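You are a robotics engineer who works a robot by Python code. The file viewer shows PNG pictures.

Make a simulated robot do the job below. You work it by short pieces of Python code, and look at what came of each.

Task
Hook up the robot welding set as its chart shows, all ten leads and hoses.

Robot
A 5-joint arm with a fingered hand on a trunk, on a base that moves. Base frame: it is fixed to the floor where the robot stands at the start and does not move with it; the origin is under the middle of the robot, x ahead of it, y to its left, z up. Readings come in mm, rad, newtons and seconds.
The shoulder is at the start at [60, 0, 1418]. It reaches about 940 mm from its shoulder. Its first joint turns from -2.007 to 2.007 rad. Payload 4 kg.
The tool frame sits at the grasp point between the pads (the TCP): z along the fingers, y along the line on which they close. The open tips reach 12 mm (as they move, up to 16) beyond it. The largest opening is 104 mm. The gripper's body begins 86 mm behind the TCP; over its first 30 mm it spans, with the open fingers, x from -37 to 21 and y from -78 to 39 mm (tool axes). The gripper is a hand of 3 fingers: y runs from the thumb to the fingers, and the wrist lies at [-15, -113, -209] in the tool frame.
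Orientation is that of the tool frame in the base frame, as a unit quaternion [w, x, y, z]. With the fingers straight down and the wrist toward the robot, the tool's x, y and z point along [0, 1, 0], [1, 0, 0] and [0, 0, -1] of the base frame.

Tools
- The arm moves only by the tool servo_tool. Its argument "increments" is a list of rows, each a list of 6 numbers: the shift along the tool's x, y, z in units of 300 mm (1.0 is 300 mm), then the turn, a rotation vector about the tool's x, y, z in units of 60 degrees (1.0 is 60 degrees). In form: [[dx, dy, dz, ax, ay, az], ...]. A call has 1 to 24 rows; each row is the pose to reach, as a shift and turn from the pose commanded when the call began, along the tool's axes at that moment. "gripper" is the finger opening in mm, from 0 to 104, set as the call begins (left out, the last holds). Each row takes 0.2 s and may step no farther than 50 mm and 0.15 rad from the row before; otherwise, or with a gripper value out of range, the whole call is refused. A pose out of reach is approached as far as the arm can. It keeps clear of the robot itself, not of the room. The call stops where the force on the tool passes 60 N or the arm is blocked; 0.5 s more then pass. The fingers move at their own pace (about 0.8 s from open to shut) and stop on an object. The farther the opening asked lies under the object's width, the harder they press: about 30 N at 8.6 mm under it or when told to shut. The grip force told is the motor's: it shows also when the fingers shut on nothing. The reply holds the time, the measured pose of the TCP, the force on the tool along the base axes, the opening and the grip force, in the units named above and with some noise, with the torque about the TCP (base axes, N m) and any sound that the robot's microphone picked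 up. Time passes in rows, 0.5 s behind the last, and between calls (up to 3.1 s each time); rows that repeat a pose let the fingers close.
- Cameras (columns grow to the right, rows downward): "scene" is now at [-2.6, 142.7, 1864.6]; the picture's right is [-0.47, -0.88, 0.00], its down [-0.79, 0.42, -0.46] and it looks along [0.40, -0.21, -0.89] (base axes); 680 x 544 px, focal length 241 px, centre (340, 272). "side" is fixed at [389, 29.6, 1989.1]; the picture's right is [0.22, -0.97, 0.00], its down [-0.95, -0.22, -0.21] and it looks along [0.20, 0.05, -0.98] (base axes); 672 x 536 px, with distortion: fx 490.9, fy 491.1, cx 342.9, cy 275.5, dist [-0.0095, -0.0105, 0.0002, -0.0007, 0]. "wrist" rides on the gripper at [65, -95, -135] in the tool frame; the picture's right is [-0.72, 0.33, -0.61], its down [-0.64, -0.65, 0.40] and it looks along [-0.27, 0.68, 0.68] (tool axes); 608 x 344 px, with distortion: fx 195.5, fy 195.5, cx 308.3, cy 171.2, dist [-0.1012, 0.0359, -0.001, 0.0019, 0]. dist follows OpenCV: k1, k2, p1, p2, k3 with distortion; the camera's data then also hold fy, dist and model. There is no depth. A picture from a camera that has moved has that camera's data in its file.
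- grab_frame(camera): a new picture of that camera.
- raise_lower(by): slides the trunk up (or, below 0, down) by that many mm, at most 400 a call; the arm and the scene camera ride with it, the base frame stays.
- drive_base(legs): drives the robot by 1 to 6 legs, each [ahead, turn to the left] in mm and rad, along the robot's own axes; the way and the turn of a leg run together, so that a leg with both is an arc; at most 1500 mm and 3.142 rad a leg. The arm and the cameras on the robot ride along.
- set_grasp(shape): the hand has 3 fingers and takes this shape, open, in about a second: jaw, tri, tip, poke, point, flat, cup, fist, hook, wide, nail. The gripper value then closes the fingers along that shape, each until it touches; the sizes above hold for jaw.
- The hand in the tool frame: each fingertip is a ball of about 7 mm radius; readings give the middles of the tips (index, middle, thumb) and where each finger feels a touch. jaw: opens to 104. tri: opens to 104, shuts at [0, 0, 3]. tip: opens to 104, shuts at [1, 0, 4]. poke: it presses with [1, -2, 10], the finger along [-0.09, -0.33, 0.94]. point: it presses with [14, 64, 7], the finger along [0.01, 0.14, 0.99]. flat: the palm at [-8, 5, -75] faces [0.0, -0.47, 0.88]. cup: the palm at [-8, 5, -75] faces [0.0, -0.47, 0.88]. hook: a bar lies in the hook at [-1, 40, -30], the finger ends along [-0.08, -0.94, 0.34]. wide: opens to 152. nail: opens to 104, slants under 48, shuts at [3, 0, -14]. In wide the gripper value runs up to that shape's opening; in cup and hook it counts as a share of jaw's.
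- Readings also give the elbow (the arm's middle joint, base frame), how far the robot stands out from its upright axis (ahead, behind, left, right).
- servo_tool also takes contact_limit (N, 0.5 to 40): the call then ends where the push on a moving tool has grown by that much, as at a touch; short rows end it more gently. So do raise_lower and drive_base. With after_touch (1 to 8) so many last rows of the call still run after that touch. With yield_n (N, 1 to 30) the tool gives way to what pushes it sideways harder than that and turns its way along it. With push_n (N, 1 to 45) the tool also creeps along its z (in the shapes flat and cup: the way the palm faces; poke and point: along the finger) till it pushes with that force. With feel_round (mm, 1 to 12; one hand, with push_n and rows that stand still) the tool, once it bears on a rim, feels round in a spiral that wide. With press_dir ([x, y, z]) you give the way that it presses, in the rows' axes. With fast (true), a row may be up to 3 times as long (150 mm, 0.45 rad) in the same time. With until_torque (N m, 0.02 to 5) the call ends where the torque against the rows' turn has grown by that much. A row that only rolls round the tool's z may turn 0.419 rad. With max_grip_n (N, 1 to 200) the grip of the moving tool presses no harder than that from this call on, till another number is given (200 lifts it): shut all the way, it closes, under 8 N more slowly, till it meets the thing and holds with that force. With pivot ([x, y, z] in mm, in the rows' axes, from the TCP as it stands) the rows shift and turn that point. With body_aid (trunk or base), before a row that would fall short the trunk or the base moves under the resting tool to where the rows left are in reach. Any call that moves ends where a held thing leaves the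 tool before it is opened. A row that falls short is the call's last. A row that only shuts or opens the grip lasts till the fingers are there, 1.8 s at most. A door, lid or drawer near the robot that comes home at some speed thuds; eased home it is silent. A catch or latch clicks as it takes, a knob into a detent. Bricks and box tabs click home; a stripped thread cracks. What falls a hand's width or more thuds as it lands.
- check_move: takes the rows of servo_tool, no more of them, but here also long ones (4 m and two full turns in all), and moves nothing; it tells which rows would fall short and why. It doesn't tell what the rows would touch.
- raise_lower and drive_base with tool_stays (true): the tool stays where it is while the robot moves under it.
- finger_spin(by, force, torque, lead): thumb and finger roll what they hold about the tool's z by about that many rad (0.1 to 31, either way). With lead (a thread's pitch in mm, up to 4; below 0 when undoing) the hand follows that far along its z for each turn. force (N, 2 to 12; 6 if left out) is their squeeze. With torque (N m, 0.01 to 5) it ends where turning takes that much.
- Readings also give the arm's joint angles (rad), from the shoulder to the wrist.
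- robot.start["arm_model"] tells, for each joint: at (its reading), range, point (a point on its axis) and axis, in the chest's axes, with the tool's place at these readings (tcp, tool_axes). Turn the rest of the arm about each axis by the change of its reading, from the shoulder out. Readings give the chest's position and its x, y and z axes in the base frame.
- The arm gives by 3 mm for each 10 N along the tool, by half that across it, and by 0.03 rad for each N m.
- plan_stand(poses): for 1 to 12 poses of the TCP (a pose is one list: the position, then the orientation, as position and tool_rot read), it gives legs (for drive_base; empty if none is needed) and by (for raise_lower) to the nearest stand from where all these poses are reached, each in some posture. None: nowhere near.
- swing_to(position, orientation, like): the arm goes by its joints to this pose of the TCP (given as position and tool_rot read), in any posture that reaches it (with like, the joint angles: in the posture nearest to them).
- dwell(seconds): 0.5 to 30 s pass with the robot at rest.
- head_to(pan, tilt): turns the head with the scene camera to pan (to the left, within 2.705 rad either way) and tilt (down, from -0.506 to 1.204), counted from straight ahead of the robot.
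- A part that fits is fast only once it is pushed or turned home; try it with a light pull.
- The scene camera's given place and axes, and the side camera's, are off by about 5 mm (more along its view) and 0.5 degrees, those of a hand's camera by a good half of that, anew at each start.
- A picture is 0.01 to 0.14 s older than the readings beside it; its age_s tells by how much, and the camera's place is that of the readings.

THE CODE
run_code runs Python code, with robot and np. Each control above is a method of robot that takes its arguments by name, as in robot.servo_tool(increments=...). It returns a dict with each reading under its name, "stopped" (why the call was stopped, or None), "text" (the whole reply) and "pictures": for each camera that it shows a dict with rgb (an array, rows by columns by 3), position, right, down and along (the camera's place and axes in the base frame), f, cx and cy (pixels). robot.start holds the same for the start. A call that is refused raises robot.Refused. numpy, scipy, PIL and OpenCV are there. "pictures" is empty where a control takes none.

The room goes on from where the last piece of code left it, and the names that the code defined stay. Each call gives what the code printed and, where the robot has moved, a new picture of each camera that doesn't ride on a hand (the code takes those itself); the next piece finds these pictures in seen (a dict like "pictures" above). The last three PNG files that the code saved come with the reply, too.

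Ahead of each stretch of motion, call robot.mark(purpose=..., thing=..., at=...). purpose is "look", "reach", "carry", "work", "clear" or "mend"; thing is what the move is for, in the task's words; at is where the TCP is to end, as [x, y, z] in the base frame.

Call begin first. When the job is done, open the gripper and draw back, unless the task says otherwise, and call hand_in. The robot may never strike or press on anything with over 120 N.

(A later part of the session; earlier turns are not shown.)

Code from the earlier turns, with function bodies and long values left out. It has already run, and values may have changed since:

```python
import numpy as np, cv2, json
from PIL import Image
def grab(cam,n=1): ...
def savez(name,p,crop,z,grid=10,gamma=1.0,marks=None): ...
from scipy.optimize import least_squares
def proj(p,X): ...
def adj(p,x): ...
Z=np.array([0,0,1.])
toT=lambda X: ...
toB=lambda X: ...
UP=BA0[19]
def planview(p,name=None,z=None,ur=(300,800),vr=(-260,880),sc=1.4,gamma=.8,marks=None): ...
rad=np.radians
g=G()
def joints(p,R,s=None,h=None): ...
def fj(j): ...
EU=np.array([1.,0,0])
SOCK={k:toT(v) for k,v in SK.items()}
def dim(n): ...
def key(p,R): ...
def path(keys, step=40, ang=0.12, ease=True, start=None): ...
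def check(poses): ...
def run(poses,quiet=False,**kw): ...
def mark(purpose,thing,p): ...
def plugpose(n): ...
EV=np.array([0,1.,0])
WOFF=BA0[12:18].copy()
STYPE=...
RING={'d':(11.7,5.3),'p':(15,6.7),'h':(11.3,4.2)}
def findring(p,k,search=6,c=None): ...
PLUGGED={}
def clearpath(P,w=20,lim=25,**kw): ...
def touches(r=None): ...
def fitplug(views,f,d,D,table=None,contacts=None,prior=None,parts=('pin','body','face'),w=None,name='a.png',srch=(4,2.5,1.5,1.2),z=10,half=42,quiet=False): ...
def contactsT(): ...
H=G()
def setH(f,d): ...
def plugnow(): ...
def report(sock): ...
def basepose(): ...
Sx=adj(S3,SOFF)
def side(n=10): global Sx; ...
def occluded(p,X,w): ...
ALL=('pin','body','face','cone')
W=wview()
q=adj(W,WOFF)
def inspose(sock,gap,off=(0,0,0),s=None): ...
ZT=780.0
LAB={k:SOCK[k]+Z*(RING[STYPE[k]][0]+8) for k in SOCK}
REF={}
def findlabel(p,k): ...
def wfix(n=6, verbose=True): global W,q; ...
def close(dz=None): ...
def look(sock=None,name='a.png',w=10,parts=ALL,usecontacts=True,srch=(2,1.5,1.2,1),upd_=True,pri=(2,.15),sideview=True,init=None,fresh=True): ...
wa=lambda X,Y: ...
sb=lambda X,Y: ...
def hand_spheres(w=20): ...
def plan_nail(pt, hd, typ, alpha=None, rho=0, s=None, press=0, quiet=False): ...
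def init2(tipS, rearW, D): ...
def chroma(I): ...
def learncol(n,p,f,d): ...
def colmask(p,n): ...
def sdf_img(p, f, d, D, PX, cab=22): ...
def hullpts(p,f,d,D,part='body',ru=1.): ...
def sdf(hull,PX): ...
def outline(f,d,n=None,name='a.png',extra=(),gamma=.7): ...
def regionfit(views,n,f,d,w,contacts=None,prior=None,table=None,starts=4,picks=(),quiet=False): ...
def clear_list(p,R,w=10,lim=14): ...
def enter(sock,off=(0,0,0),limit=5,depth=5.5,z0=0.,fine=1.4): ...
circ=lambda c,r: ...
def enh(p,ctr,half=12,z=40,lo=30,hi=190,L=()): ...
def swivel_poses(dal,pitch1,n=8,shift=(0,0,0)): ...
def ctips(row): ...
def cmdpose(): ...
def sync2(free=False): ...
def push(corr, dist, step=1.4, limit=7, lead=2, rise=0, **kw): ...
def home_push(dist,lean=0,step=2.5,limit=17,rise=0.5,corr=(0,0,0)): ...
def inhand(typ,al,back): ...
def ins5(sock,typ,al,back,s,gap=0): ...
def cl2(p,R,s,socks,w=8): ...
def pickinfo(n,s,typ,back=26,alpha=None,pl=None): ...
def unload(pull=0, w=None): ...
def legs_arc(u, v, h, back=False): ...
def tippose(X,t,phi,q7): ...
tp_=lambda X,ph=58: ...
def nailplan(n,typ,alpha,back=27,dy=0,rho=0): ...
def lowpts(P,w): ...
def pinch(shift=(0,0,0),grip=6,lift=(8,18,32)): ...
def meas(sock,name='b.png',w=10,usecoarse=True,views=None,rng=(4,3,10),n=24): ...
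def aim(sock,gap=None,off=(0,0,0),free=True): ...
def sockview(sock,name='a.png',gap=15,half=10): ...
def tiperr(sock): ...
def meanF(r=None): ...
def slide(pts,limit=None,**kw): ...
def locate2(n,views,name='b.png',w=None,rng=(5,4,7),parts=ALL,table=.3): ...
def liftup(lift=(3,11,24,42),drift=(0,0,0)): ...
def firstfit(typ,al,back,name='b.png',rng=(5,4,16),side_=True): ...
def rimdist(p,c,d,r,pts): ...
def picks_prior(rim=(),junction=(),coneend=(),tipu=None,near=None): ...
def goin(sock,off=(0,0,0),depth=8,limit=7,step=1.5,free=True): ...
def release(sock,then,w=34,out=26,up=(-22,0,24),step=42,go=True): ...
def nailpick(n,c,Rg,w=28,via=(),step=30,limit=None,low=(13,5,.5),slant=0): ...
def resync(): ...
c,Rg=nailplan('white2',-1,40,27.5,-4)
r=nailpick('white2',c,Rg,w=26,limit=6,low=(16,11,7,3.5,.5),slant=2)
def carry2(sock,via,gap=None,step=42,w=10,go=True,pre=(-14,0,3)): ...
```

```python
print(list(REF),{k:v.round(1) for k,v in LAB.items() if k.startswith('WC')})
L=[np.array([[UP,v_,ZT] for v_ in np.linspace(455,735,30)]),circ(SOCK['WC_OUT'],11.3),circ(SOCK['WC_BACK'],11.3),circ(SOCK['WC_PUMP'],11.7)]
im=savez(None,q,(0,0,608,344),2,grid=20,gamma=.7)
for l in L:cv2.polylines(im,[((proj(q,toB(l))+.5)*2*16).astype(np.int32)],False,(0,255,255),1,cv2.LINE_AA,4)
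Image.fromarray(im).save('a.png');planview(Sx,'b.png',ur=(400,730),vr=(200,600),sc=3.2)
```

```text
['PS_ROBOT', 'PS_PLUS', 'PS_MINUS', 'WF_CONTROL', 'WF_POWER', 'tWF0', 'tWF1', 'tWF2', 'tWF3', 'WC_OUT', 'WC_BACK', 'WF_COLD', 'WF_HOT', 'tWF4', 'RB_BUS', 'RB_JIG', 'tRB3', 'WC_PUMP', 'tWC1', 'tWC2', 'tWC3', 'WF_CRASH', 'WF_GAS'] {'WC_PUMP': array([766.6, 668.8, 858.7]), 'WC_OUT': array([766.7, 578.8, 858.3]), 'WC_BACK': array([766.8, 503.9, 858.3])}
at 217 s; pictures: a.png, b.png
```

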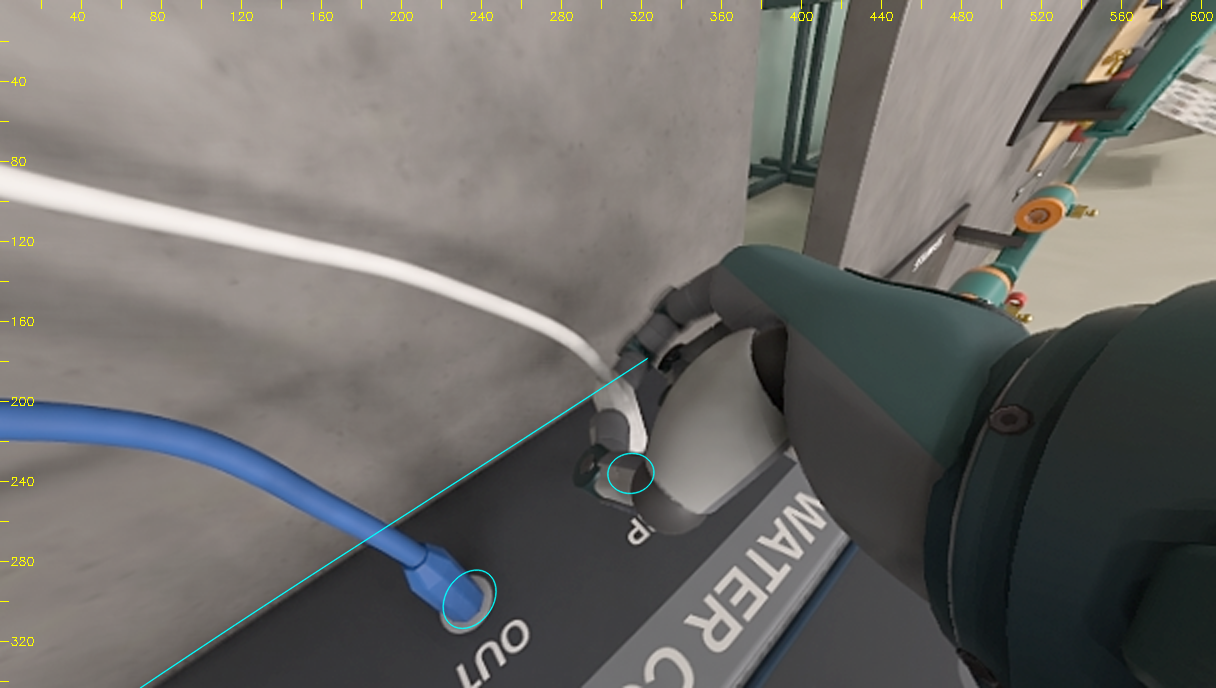

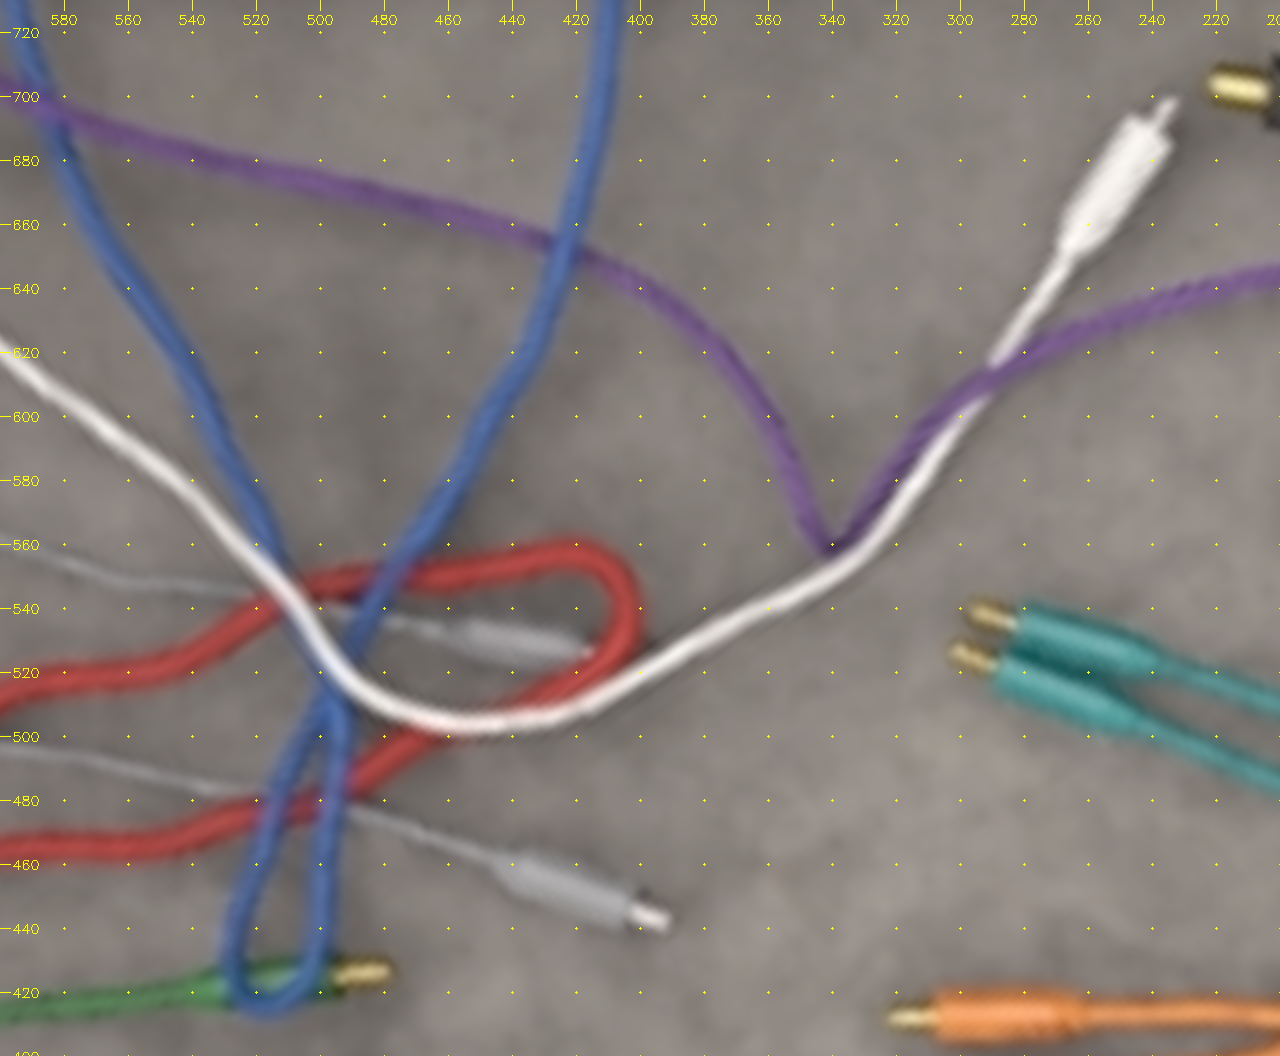

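```python
def ringpart(p,k):
    # centre of a ring whose middle is hidden by a plug: fit its outer edge where ring meets panel
    Ro=RING[STYPE[k]][0];c=SOCK[k];uv0=proj(p,toB(c));Hh,Wd=p['fl'].shape[:2]
    if (toB(c)-p['position'])@p['along']<40 or not(18<uv0[0]<Wd-18 and 18<uv0[1]<Hh-18):return None
    an=np.linspace(0,2*np.pi,48,endpoint=False);rr=np.arange(Ro-5,Ro+6.01,.25);o=np.zeros(2)
    for it in range(3):
        X=c+(o[0]+np.outer(np.cos(an),rr))[...,None]*EV+(o[1]+np.outer(np.sin(an),rr))[...,None]*Z
        uv=proj(p,toB(X.reshape(-1,3))).astype(np.float32).reshape(len(an),len(rr),2);I=cv2.remap(p['fl'].astype(np.float32),uv[...,0],uv[...,1],cv2.INTER_CUBIC)
        Y=I[...,:2].mean(-1);gr=Y[:,:-8]-Y[:,8:];i=gr.argmax(1);a=np.arange(len(an));re_=rr[4:-4][i]
        inn=I[a,i];out=I[a,np.minimum(i+11,len(rr)-1)];sat=lambda c_:(c_.max(1)-c_.min(1))/c_.max(1)
        gold=(inn[:,0]>inn[:,2]*1.3)&(inn[:,1]>inn[:,0]*.7)&(inn[:,1]<inn[:,0])
        ok=(gr[a,i]>14)&(sat(out)<.17)&(out.mean(1)<95)&(gold if STYPE[k]=='p' else sat(inn)<.16)&(i>0)&(i<gr.shape[1]-1)&~occluded(p,X[:,24]-EU,30)
        if ok.sum()<12:return None
        pts=o+np.c_[np.cos(an),np.sin(an)][ok]*re_[ok,None];s_=least_squares(lambda o:np.linalg.norm(pts-o,axis=1)-Ro,o,loss='cauchy',f_scale=.3);o=s_.x
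    good=np.abs(s_.fun)<.5
    if good.sum()<12 or np.linalg.eigvalsh(s_.jac[good].T@s_.jac[good])[0]<1.5:return None
    return proj(p,toB(c+o[0]*EV+o[1]*Z)),o,int(good.sum())
CM=np.array([.8,-.6,.4])
def camfix(p,verbose=True,thr=.9,sp=.8):
    q0=adj(p,WOFF);X=[];O=[];Sg=[];nr=0;npart=0
    for k in SOCK:
        if np.linalg.norm(toB(SOCK[k])-p['position'])>450 or occluded(q0,SOCK[k][None]-EU,30)[0]:continue
        if k in PLUGGED:
            r_=ringpart(q0,k) if np.linalg.norm(toB(SOCK[k])-p['position'])<280 else None
            if r_ is not None and np.abs(r_[1]).max()<5:X.append(SOCK[k]);O.append(r_[0]);Sg.append(.3);nr+=1;npart+=1
            continue
        r_=findring(q0,k,3)
        if r_ is not None and r_[1]>thr and np.abs(r_[2]).max()<7:X.append(SOCK[k]);O.append(r_[0]);Sg.append(.1);nr+=1
    for k in REF:
        if np.linalg.norm(toB(LAB[k])-p['position'])>450:continue
        uv=findlabel(q0,k)
        if uv is not None:X.append(LAB[k]);O.append(uv);Sg.append(.2)
    if not X:
        print('camfix: no landmarks');return np.r_[CM,0,0,0],None
    X=toB(X);O=np.array(O);Sg=np.array(Sg)[:,None]
    rs=lambda x:np.r_[((proj(adj(p,WOFF+x),X)-O)/Sg).ravel(),(x[:3]-CM)/sp,x[3:]/.0008]
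    o=least_squares(rs,np.zeros(6),x_scale=[1,1,1,.003,.003,.003],loss='soft_l1');sd=np.sqrt(np.diag(np.linalg.inv(o.jac.T@o.jac)))[:3]
    if verbose:print('camfix rings',nr,'(%d part)'%npart,'labels',len(X)-nr,o.x[:3].round(2),'sd',sd.round(2),'max res',np.abs(o.fun[:-6]).max().round(1))
    return o.x,nr
print(ringpart(adj(W,WOFF),'WC_OUT'))
def refit(sock,rim=(),junction=(),coneend=(),parts=ALL,useside=True,name='b.png',start=None,near=None,tipu=None,store=True,srch=(1.5,1.2,1),w=10):
    f,d=start or plugnow()
    f2,d2=fitplug([q,Sx] if useside else [q],f,d,dim(H.n),contacts=contactsT(),w=w,srch=srch,parts=parts,name=name,prior=picks_prior(rim=rim,junction=junction,coneend=coneend,near=near,tipu=tipu))
    print('  tip',(f2+dim(H.n)['pin']*d2-SOCK[sock]).round(1),'in hand',(g.R.T@(f2-g.p)).round(1),(g.R.T@d2).round(3))
    if store:setH(f2,d2)
    return f2,d2
wfix();rim=[(323.3,218),(323,221),(322.2,224)]
refit('WC_PUMP',rim=rim,coneend=[(298.5,189),(301,190.8)]);refit('WC_PUMP',rim=rim,useside=False,name=None,store=False)
```

```text
(array([232.55 , 300.862]), array([-1.951,  1.087]), 31)
camfix rings 1 (1 part) labels 0 [ 1.15 -1.54  1.2 ] sd [0.48 0.77 1.03] max res 0.3
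face [742.2 674.  839. ] heading 8.5 pitch 2.1 rb 8.4 n [25, 32] rms 0.80 sd [0.5 0.4 0.5 0.7 0.9 0.1]
  tip [-12.6   7.    0.5] in hand [-18.5   0.7   3.6] [-0.809  0.057  0.585]
face [742.1 673.1 839.3] heading 7.4 pitch 1.6 rb 8.5 n [25] rms 0.61 sd [0.7 0.4 0.5 0.8 1.  0.1]
  tip [-12.6   5.9   0.6] in hand [-18.3  -0.2   3.7] [-0.799  0.044  0.6  ]
at 217 s; pictures: b.png
```

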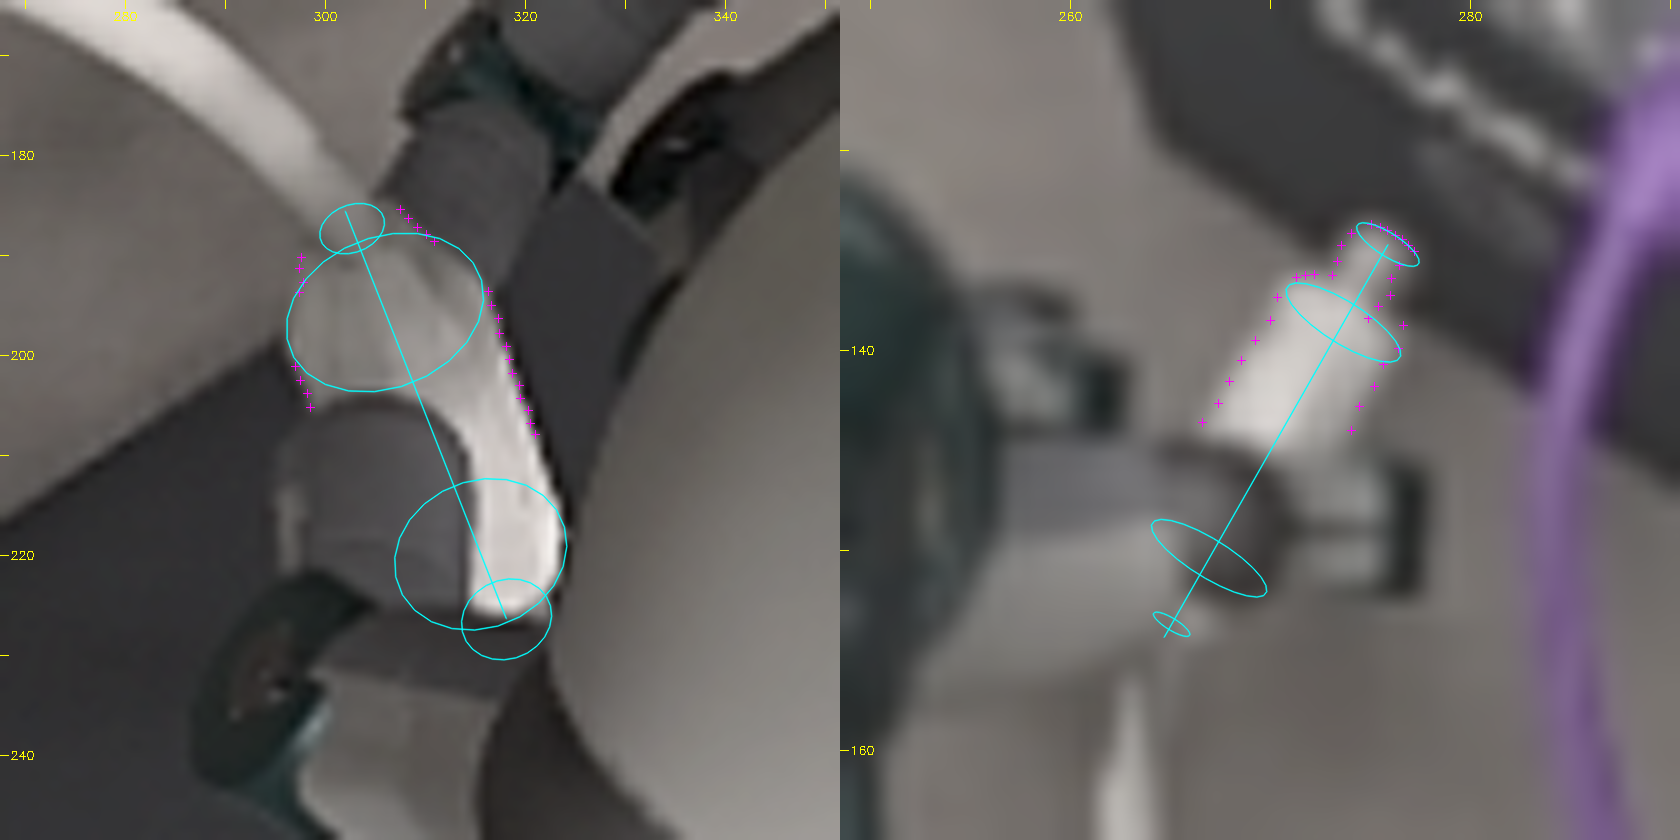

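```python
def zoomw(name='a.png',box=(288,178,334,236),z=15):savez(name,q,box,z,grid=5,gamma=.8)
aim('WC_PUMP');wfix();side(24);print('defl',(g.p-g.cp).round(1));zoomw()
refit('WC_PUMP',rim=[(323,218),(322.6,221),(321.8,224)],store=False);sockview('WC_PUMP','c.png',half=12)
```

```text
camfix rings 1 (1 part) labels 0 [ 0.59 -2.12  0.93] sd [0.4  0.75 0.94] max res 0.3
defl [ 0.5  0.6 -0.2]
face [753.7 671.5 837.2] heading 2.8 pitch -0.6 rb 8.5 n [24, 34] rms 1.01 sd [0.6 0.6 1.  0.9 1.4 0.1]
  tip [-1.   3.4 -1.9] in hand [-19.4   3.4   4.9] [-0.809  0.109  0.577]
at 218 s; pictures: scene, side, a.png, b.png, c.png
```

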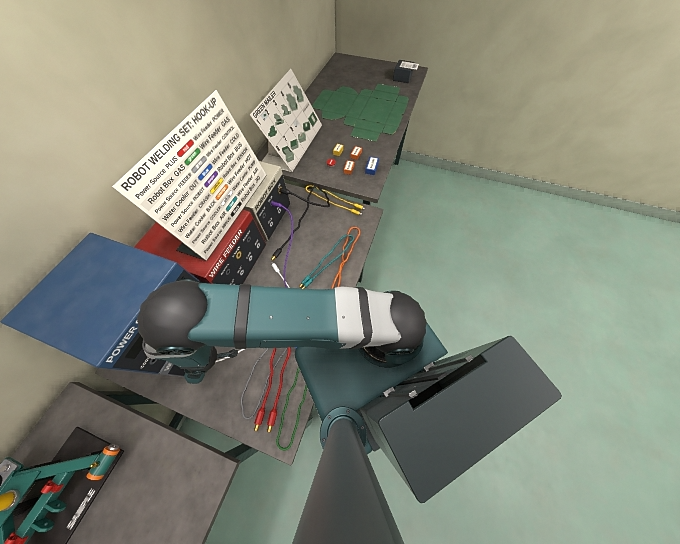

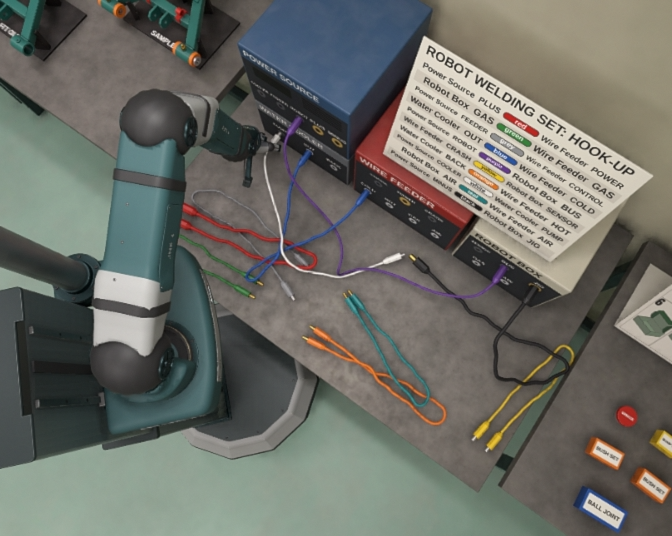

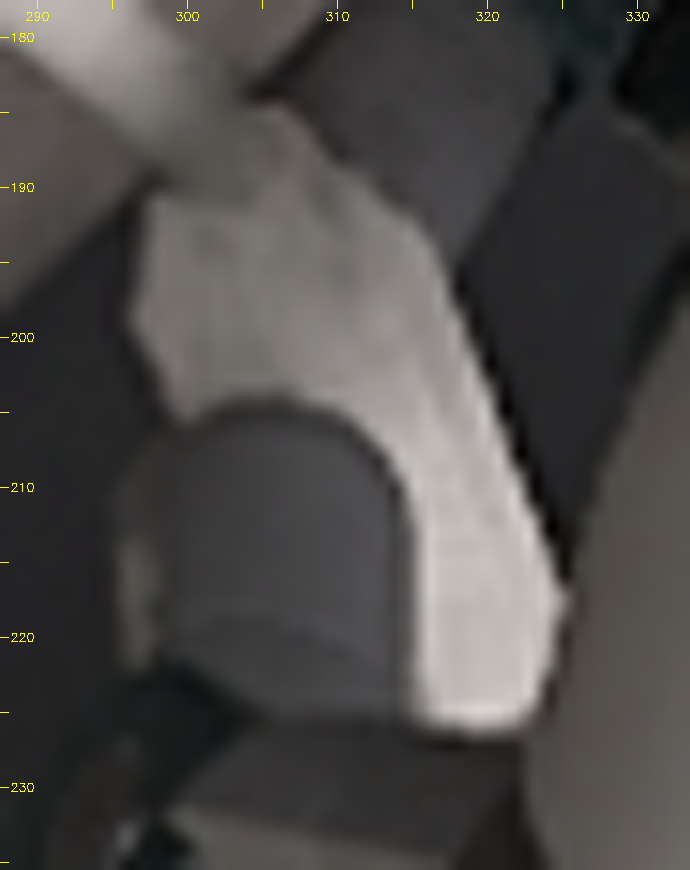

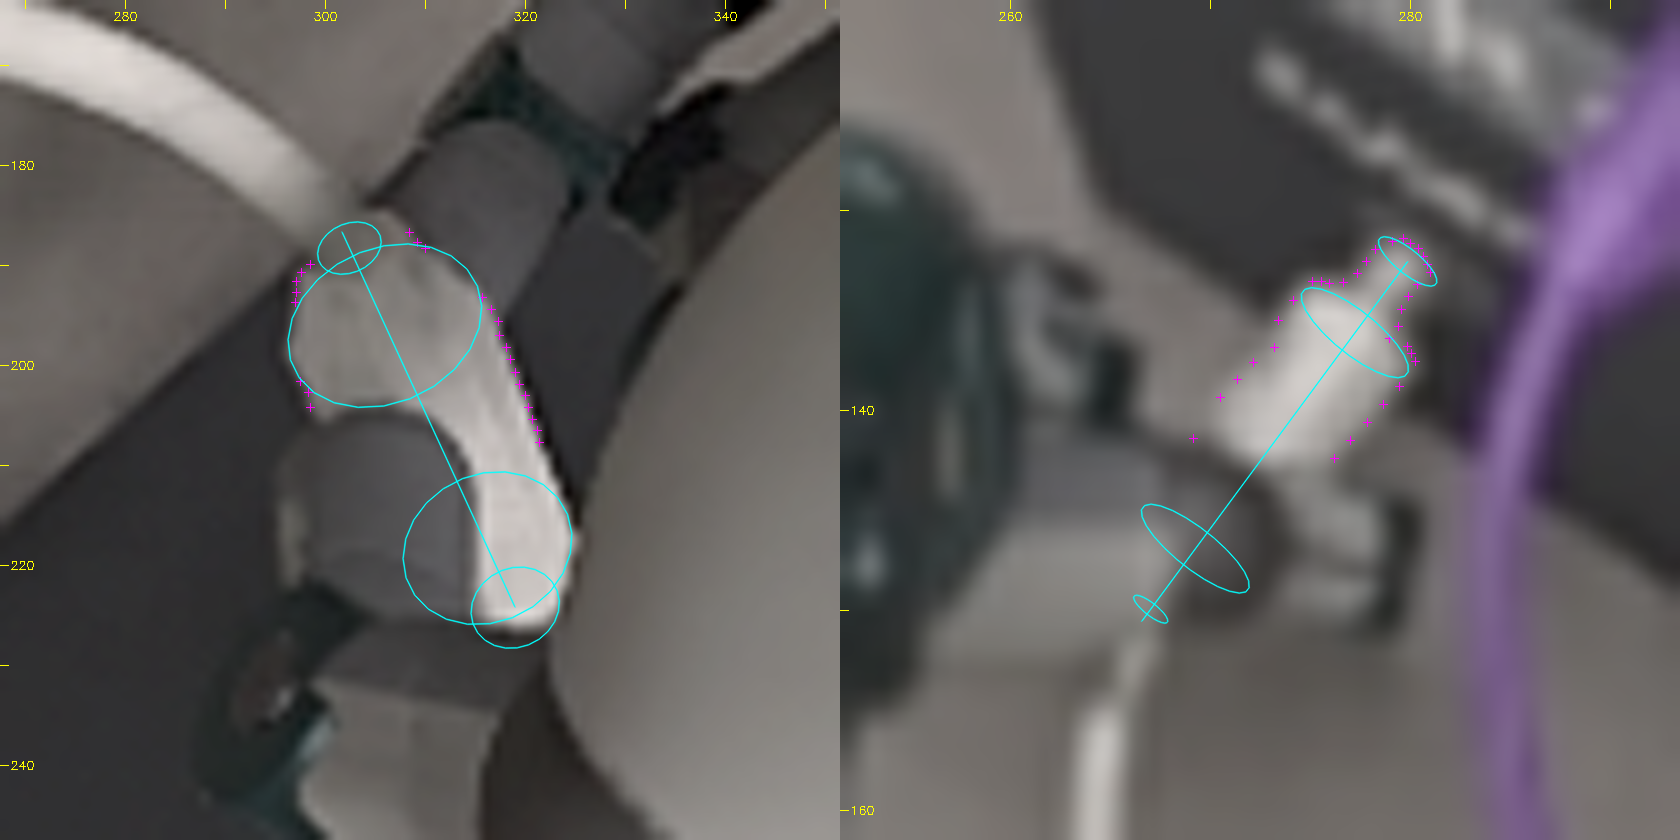

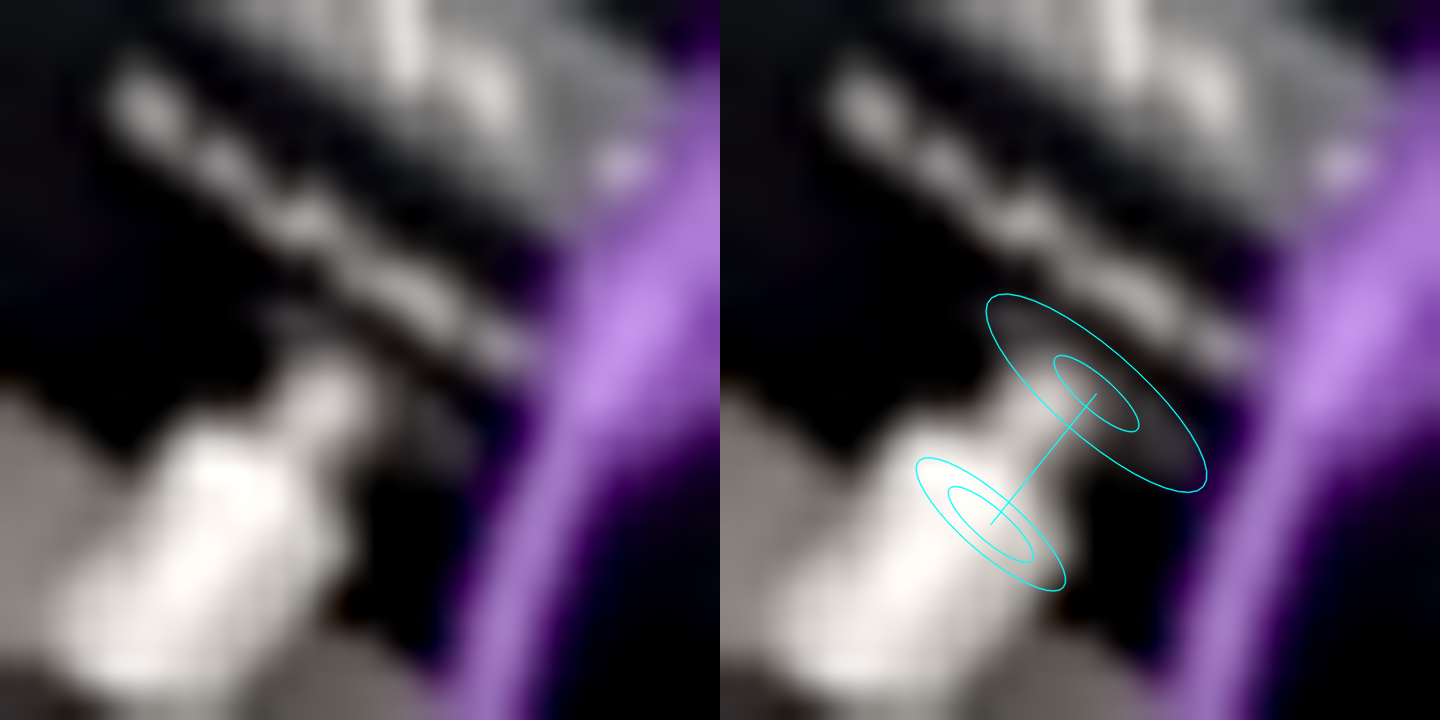

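```python
s0=plugnow()
for rim,ce in (([(324.3,220.5),(323.2,224),(322,225.6)],[(298,190.2),(306,184.6)]),([],[(298,190.2),(306,184.6)])):
    for us in(True,False):refit('WC_PUMP',rim=rim,coneend=ce,useside=us,store=False,name='b.png' if us and rim else None,start=s0)
```

```text
face [753.2 670.6 839.5] heading 1.3 pitch 2.6 rb 8.4 n [24, 34] rms 0.76 sd [0.5 0.4 0.4 0.7 0.8 0.1]
  tip [-1.4  2.1  1. ] in hand [-20.    1.5   3.4] [-0.835  0.06   0.548]
face [751.9 669.3 840.1] heading -0.3 pitch 2.5 rb 8.4 n [23] rms 0.63 sd [1.  0.6 0.6 1.1 0.9 0.2]
  tip [-2.7  0.5  1.7] in hand [-19.    0.1   2.6] [-0.827  0.035  0.56 ]
face [752.8 669.4 842.6] heading -0.7 pitch 7.8 rb 8.2 n [24, 35] rms 0.67 sd [0.6 0.9 2.  1.5 3.3 0.1]
  tip [-1.9  0.5  5.2] in hand [-21.1  -0.9   1.4] [-0.87  -0.011  0.493]
face [753.  667.8 844.6] heading -3.6 pitch 11.7 rb 8.3 n [23] rms 0.60 sd [0.9 1.3 2.5 2.5 4.8 0.2]
  tip [-1.9 -1.8  8.1] in hand [-22.   -3.3   0.7] [-0.885 -0.087  0.457]
at 218 s; pictures: b.png
```

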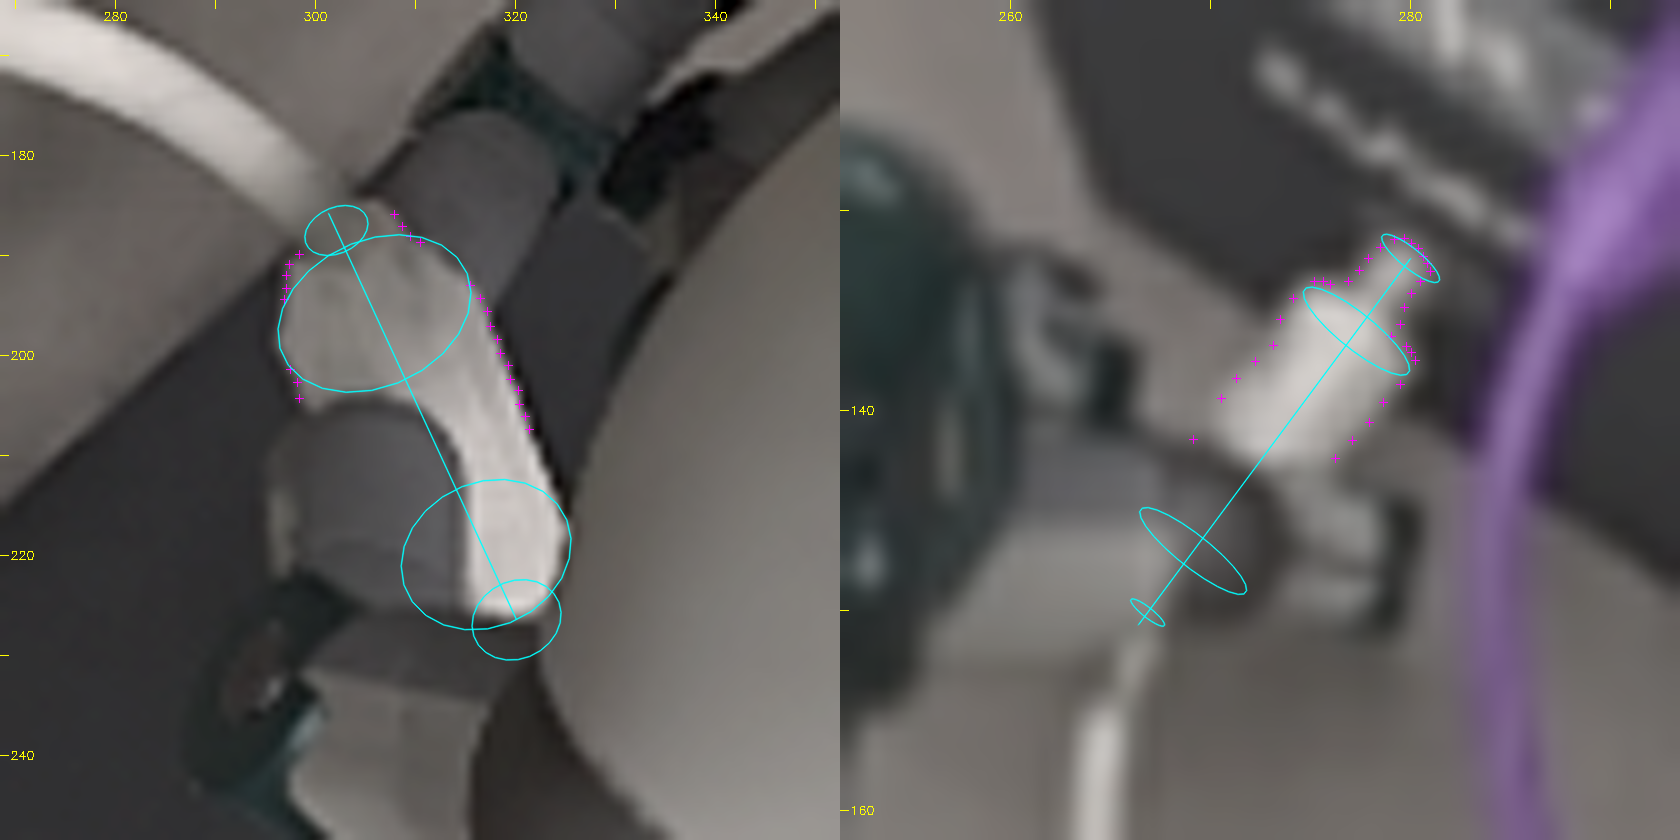

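```python
f2,d2=refit('WC_PUMP',rim=[(324.3,220.5),(323.2,224),(322,225.6)],coneend=[(298,190.2),(306,184.6)],name=None,start=s0)
setH(f2+[-.3,-.5,.5],d2);H.tilt=.5
r=goin('WC_PUMP',limit=6.5,depth=7);side(20);f,d=plugnow();outline(f,d,name='b.png')
```

```text
face [753.2 670.6 839.5] heading 1.3 pitch 2.6 rb 8.4 n [24, 34] rms 0.76 sd [0.5 0.4 0.4 0.7 0.8 0.1]
  tip [-1.4  2.1  1. ] in hand [-20.    1.5   3.4] [-0.835  0.06   0.548]
t 219.7 p [742.5 663.5 829.4] F [-3.8  1.1 -2.9] open 9.2 grip 30.1 stop None [] touch [[0.0, 8.0, -10.4], None, [1.3, -8.4, -10.2]]
   off [-0.8 -1.6 -1.8] [-0.17 -0.07 -0.02]
tip-socket [ 6.3 -0.3 -1.6] face gap 5.7 yaw -0.0 pitch 0.6
defl [-0.7 -0.3 -1.7] []
at 220 s; pictures: scene, side, b.png
```

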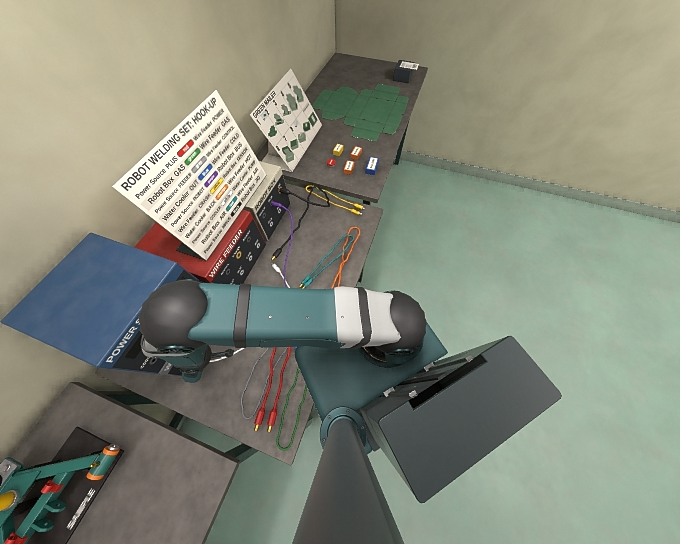

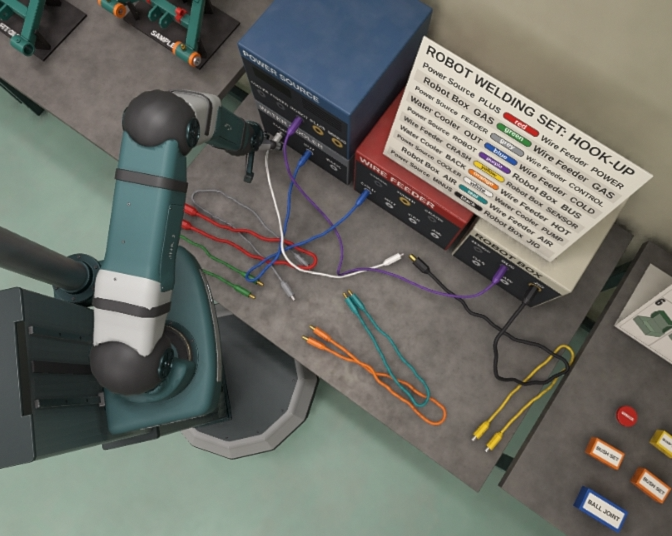

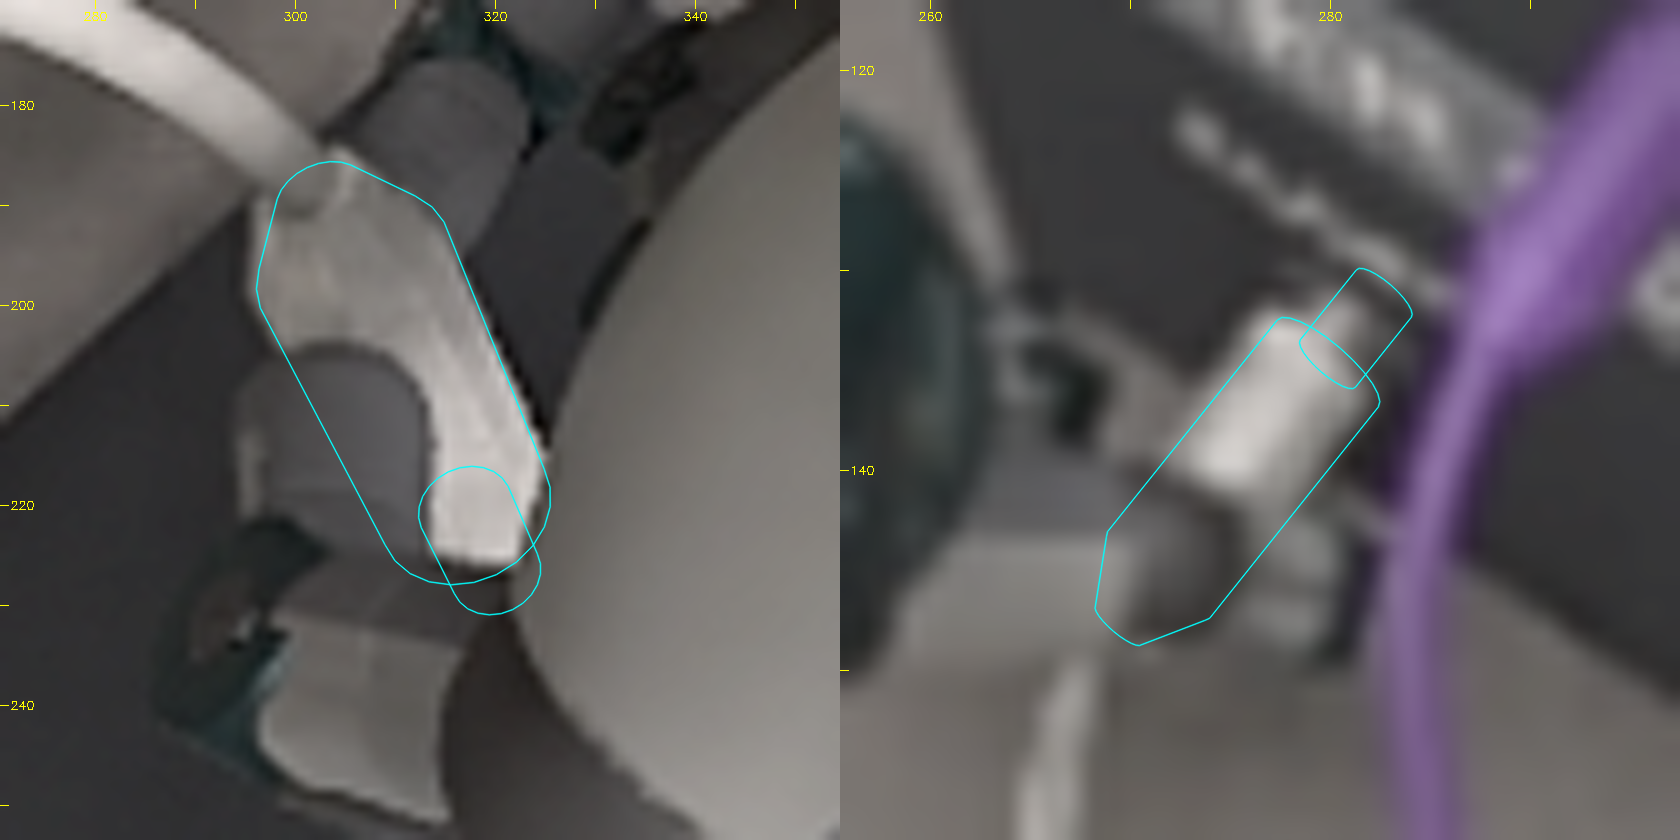

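```python
r=home_push(12,lean=0,rise=0,corr=(0,0,-.8),limit=16,step=3)
wfix(verbose=False);report('WC_PUMP');print('defl',(g.p-g.cp).round(1));side();planview(Sx,'b.png',ur=(330,730),vr=(150,620),sc=2.8)
```

```text
t 220.8 p [750.3 663.7 829.4] F [-12.7   2.4  -3. ] open 9.7 grip 30.0 stop None ['heard: snap'] touch [[0.9, 7.2, -10.6], None, [3.5, -9.3, -12.9]]
   off [-5.  -1.5 -0.9] [-0.17  0.15  0.03]
['heard: snap'] [-0.07, -0.02, 0.13] [[3.4, 11.3, -14.3], [-9.4, -1.7, -59.3], [4.2, -13.9, -15.8]]
tip-socket [13.9  0.5 -2.2] face gap -1.9 yaw 0.0 pitch 0.3
defl [-5.1  0.4 -1.4]
at 221 s; pictures: scene, side, b.png
```

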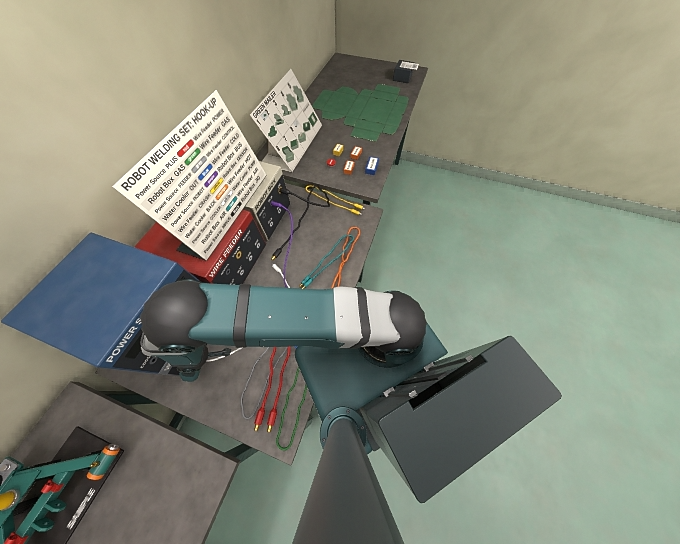

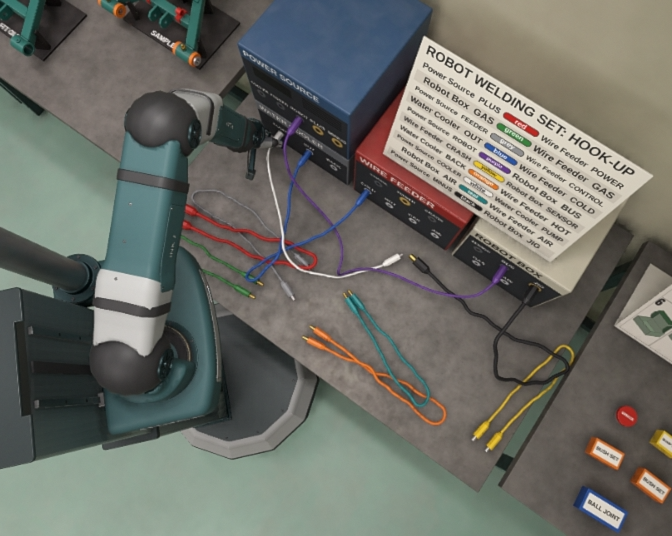

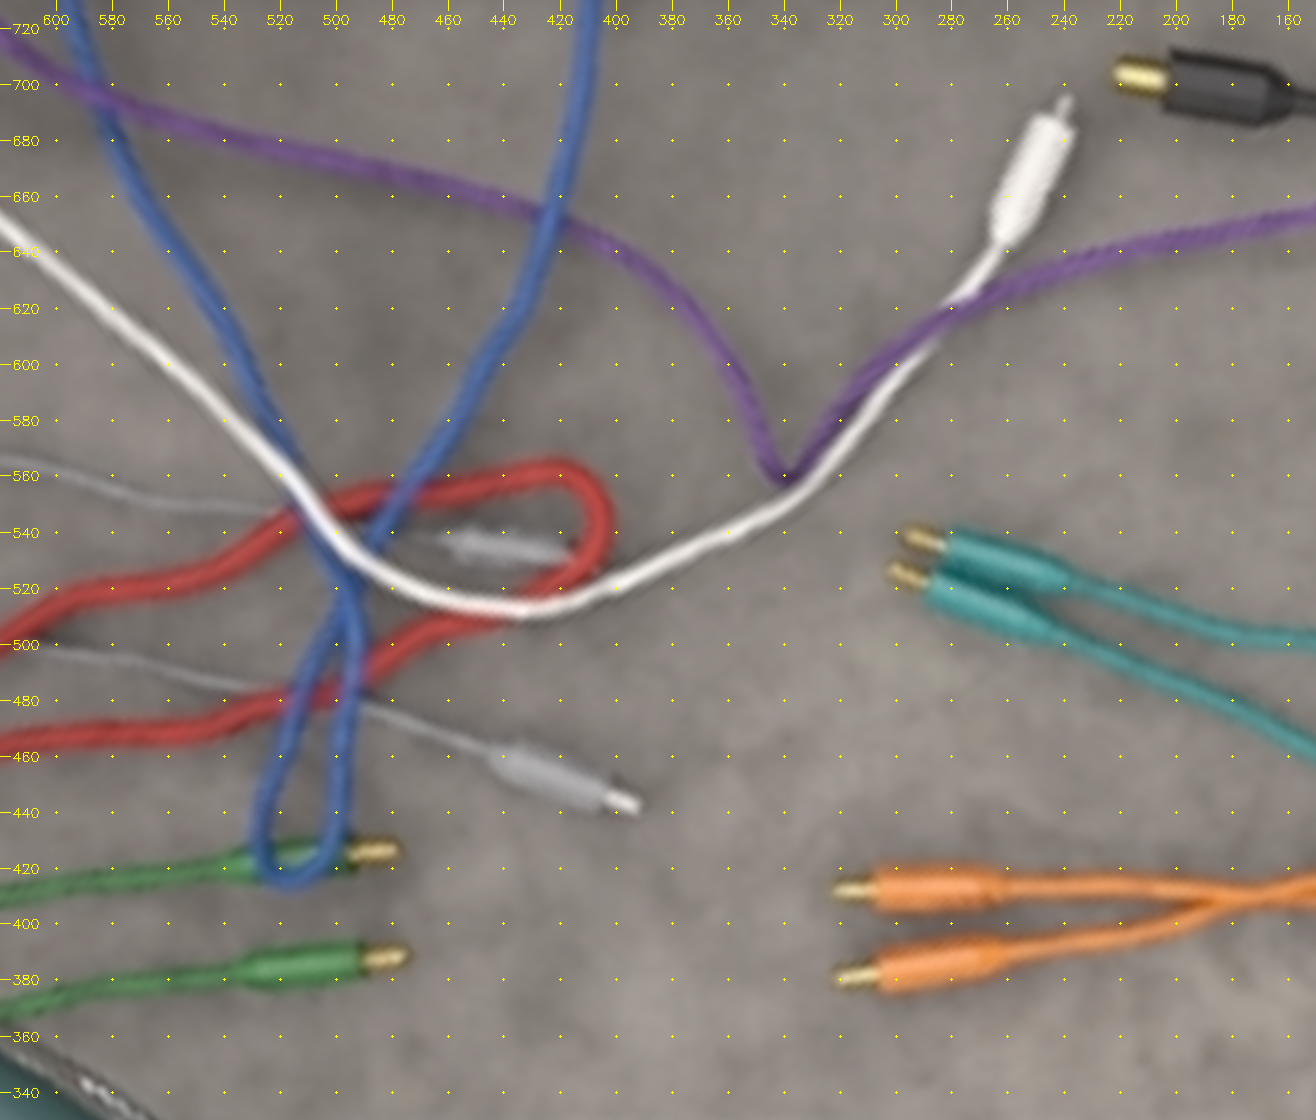

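```python
side(16)
planview(Sx,'a.png',ur=(300,800),vr=(-260,880),sc=1.4)
planview(Sx,'b.png',ur=(340,780),vr=(130,600),sc=2.6)
sc_=grab('scene',4);Image.fromarray(sc_['rgb']).resize((1360,1088),Image.BICUBIC).save('c.png')
print(g.p,g.cp,key(g.cp,g.cR),fj(joints(g.p,g.R)),basepose(),g.s)
```

```text
[750.253 665.57  829.03 ] [755.324 665.176 830.389] [755.324 665.176 830.389   1.019  -1.428] D526 r486 radial24 j1 66 j2 1.11 j4 1.65 j6 -0.17 roll-82 pitch59 [153.244 496.246  -0.738] [ 195.276  457.252 1240.448]
at 221 s; pictures: a.png, b.png, c.png
```

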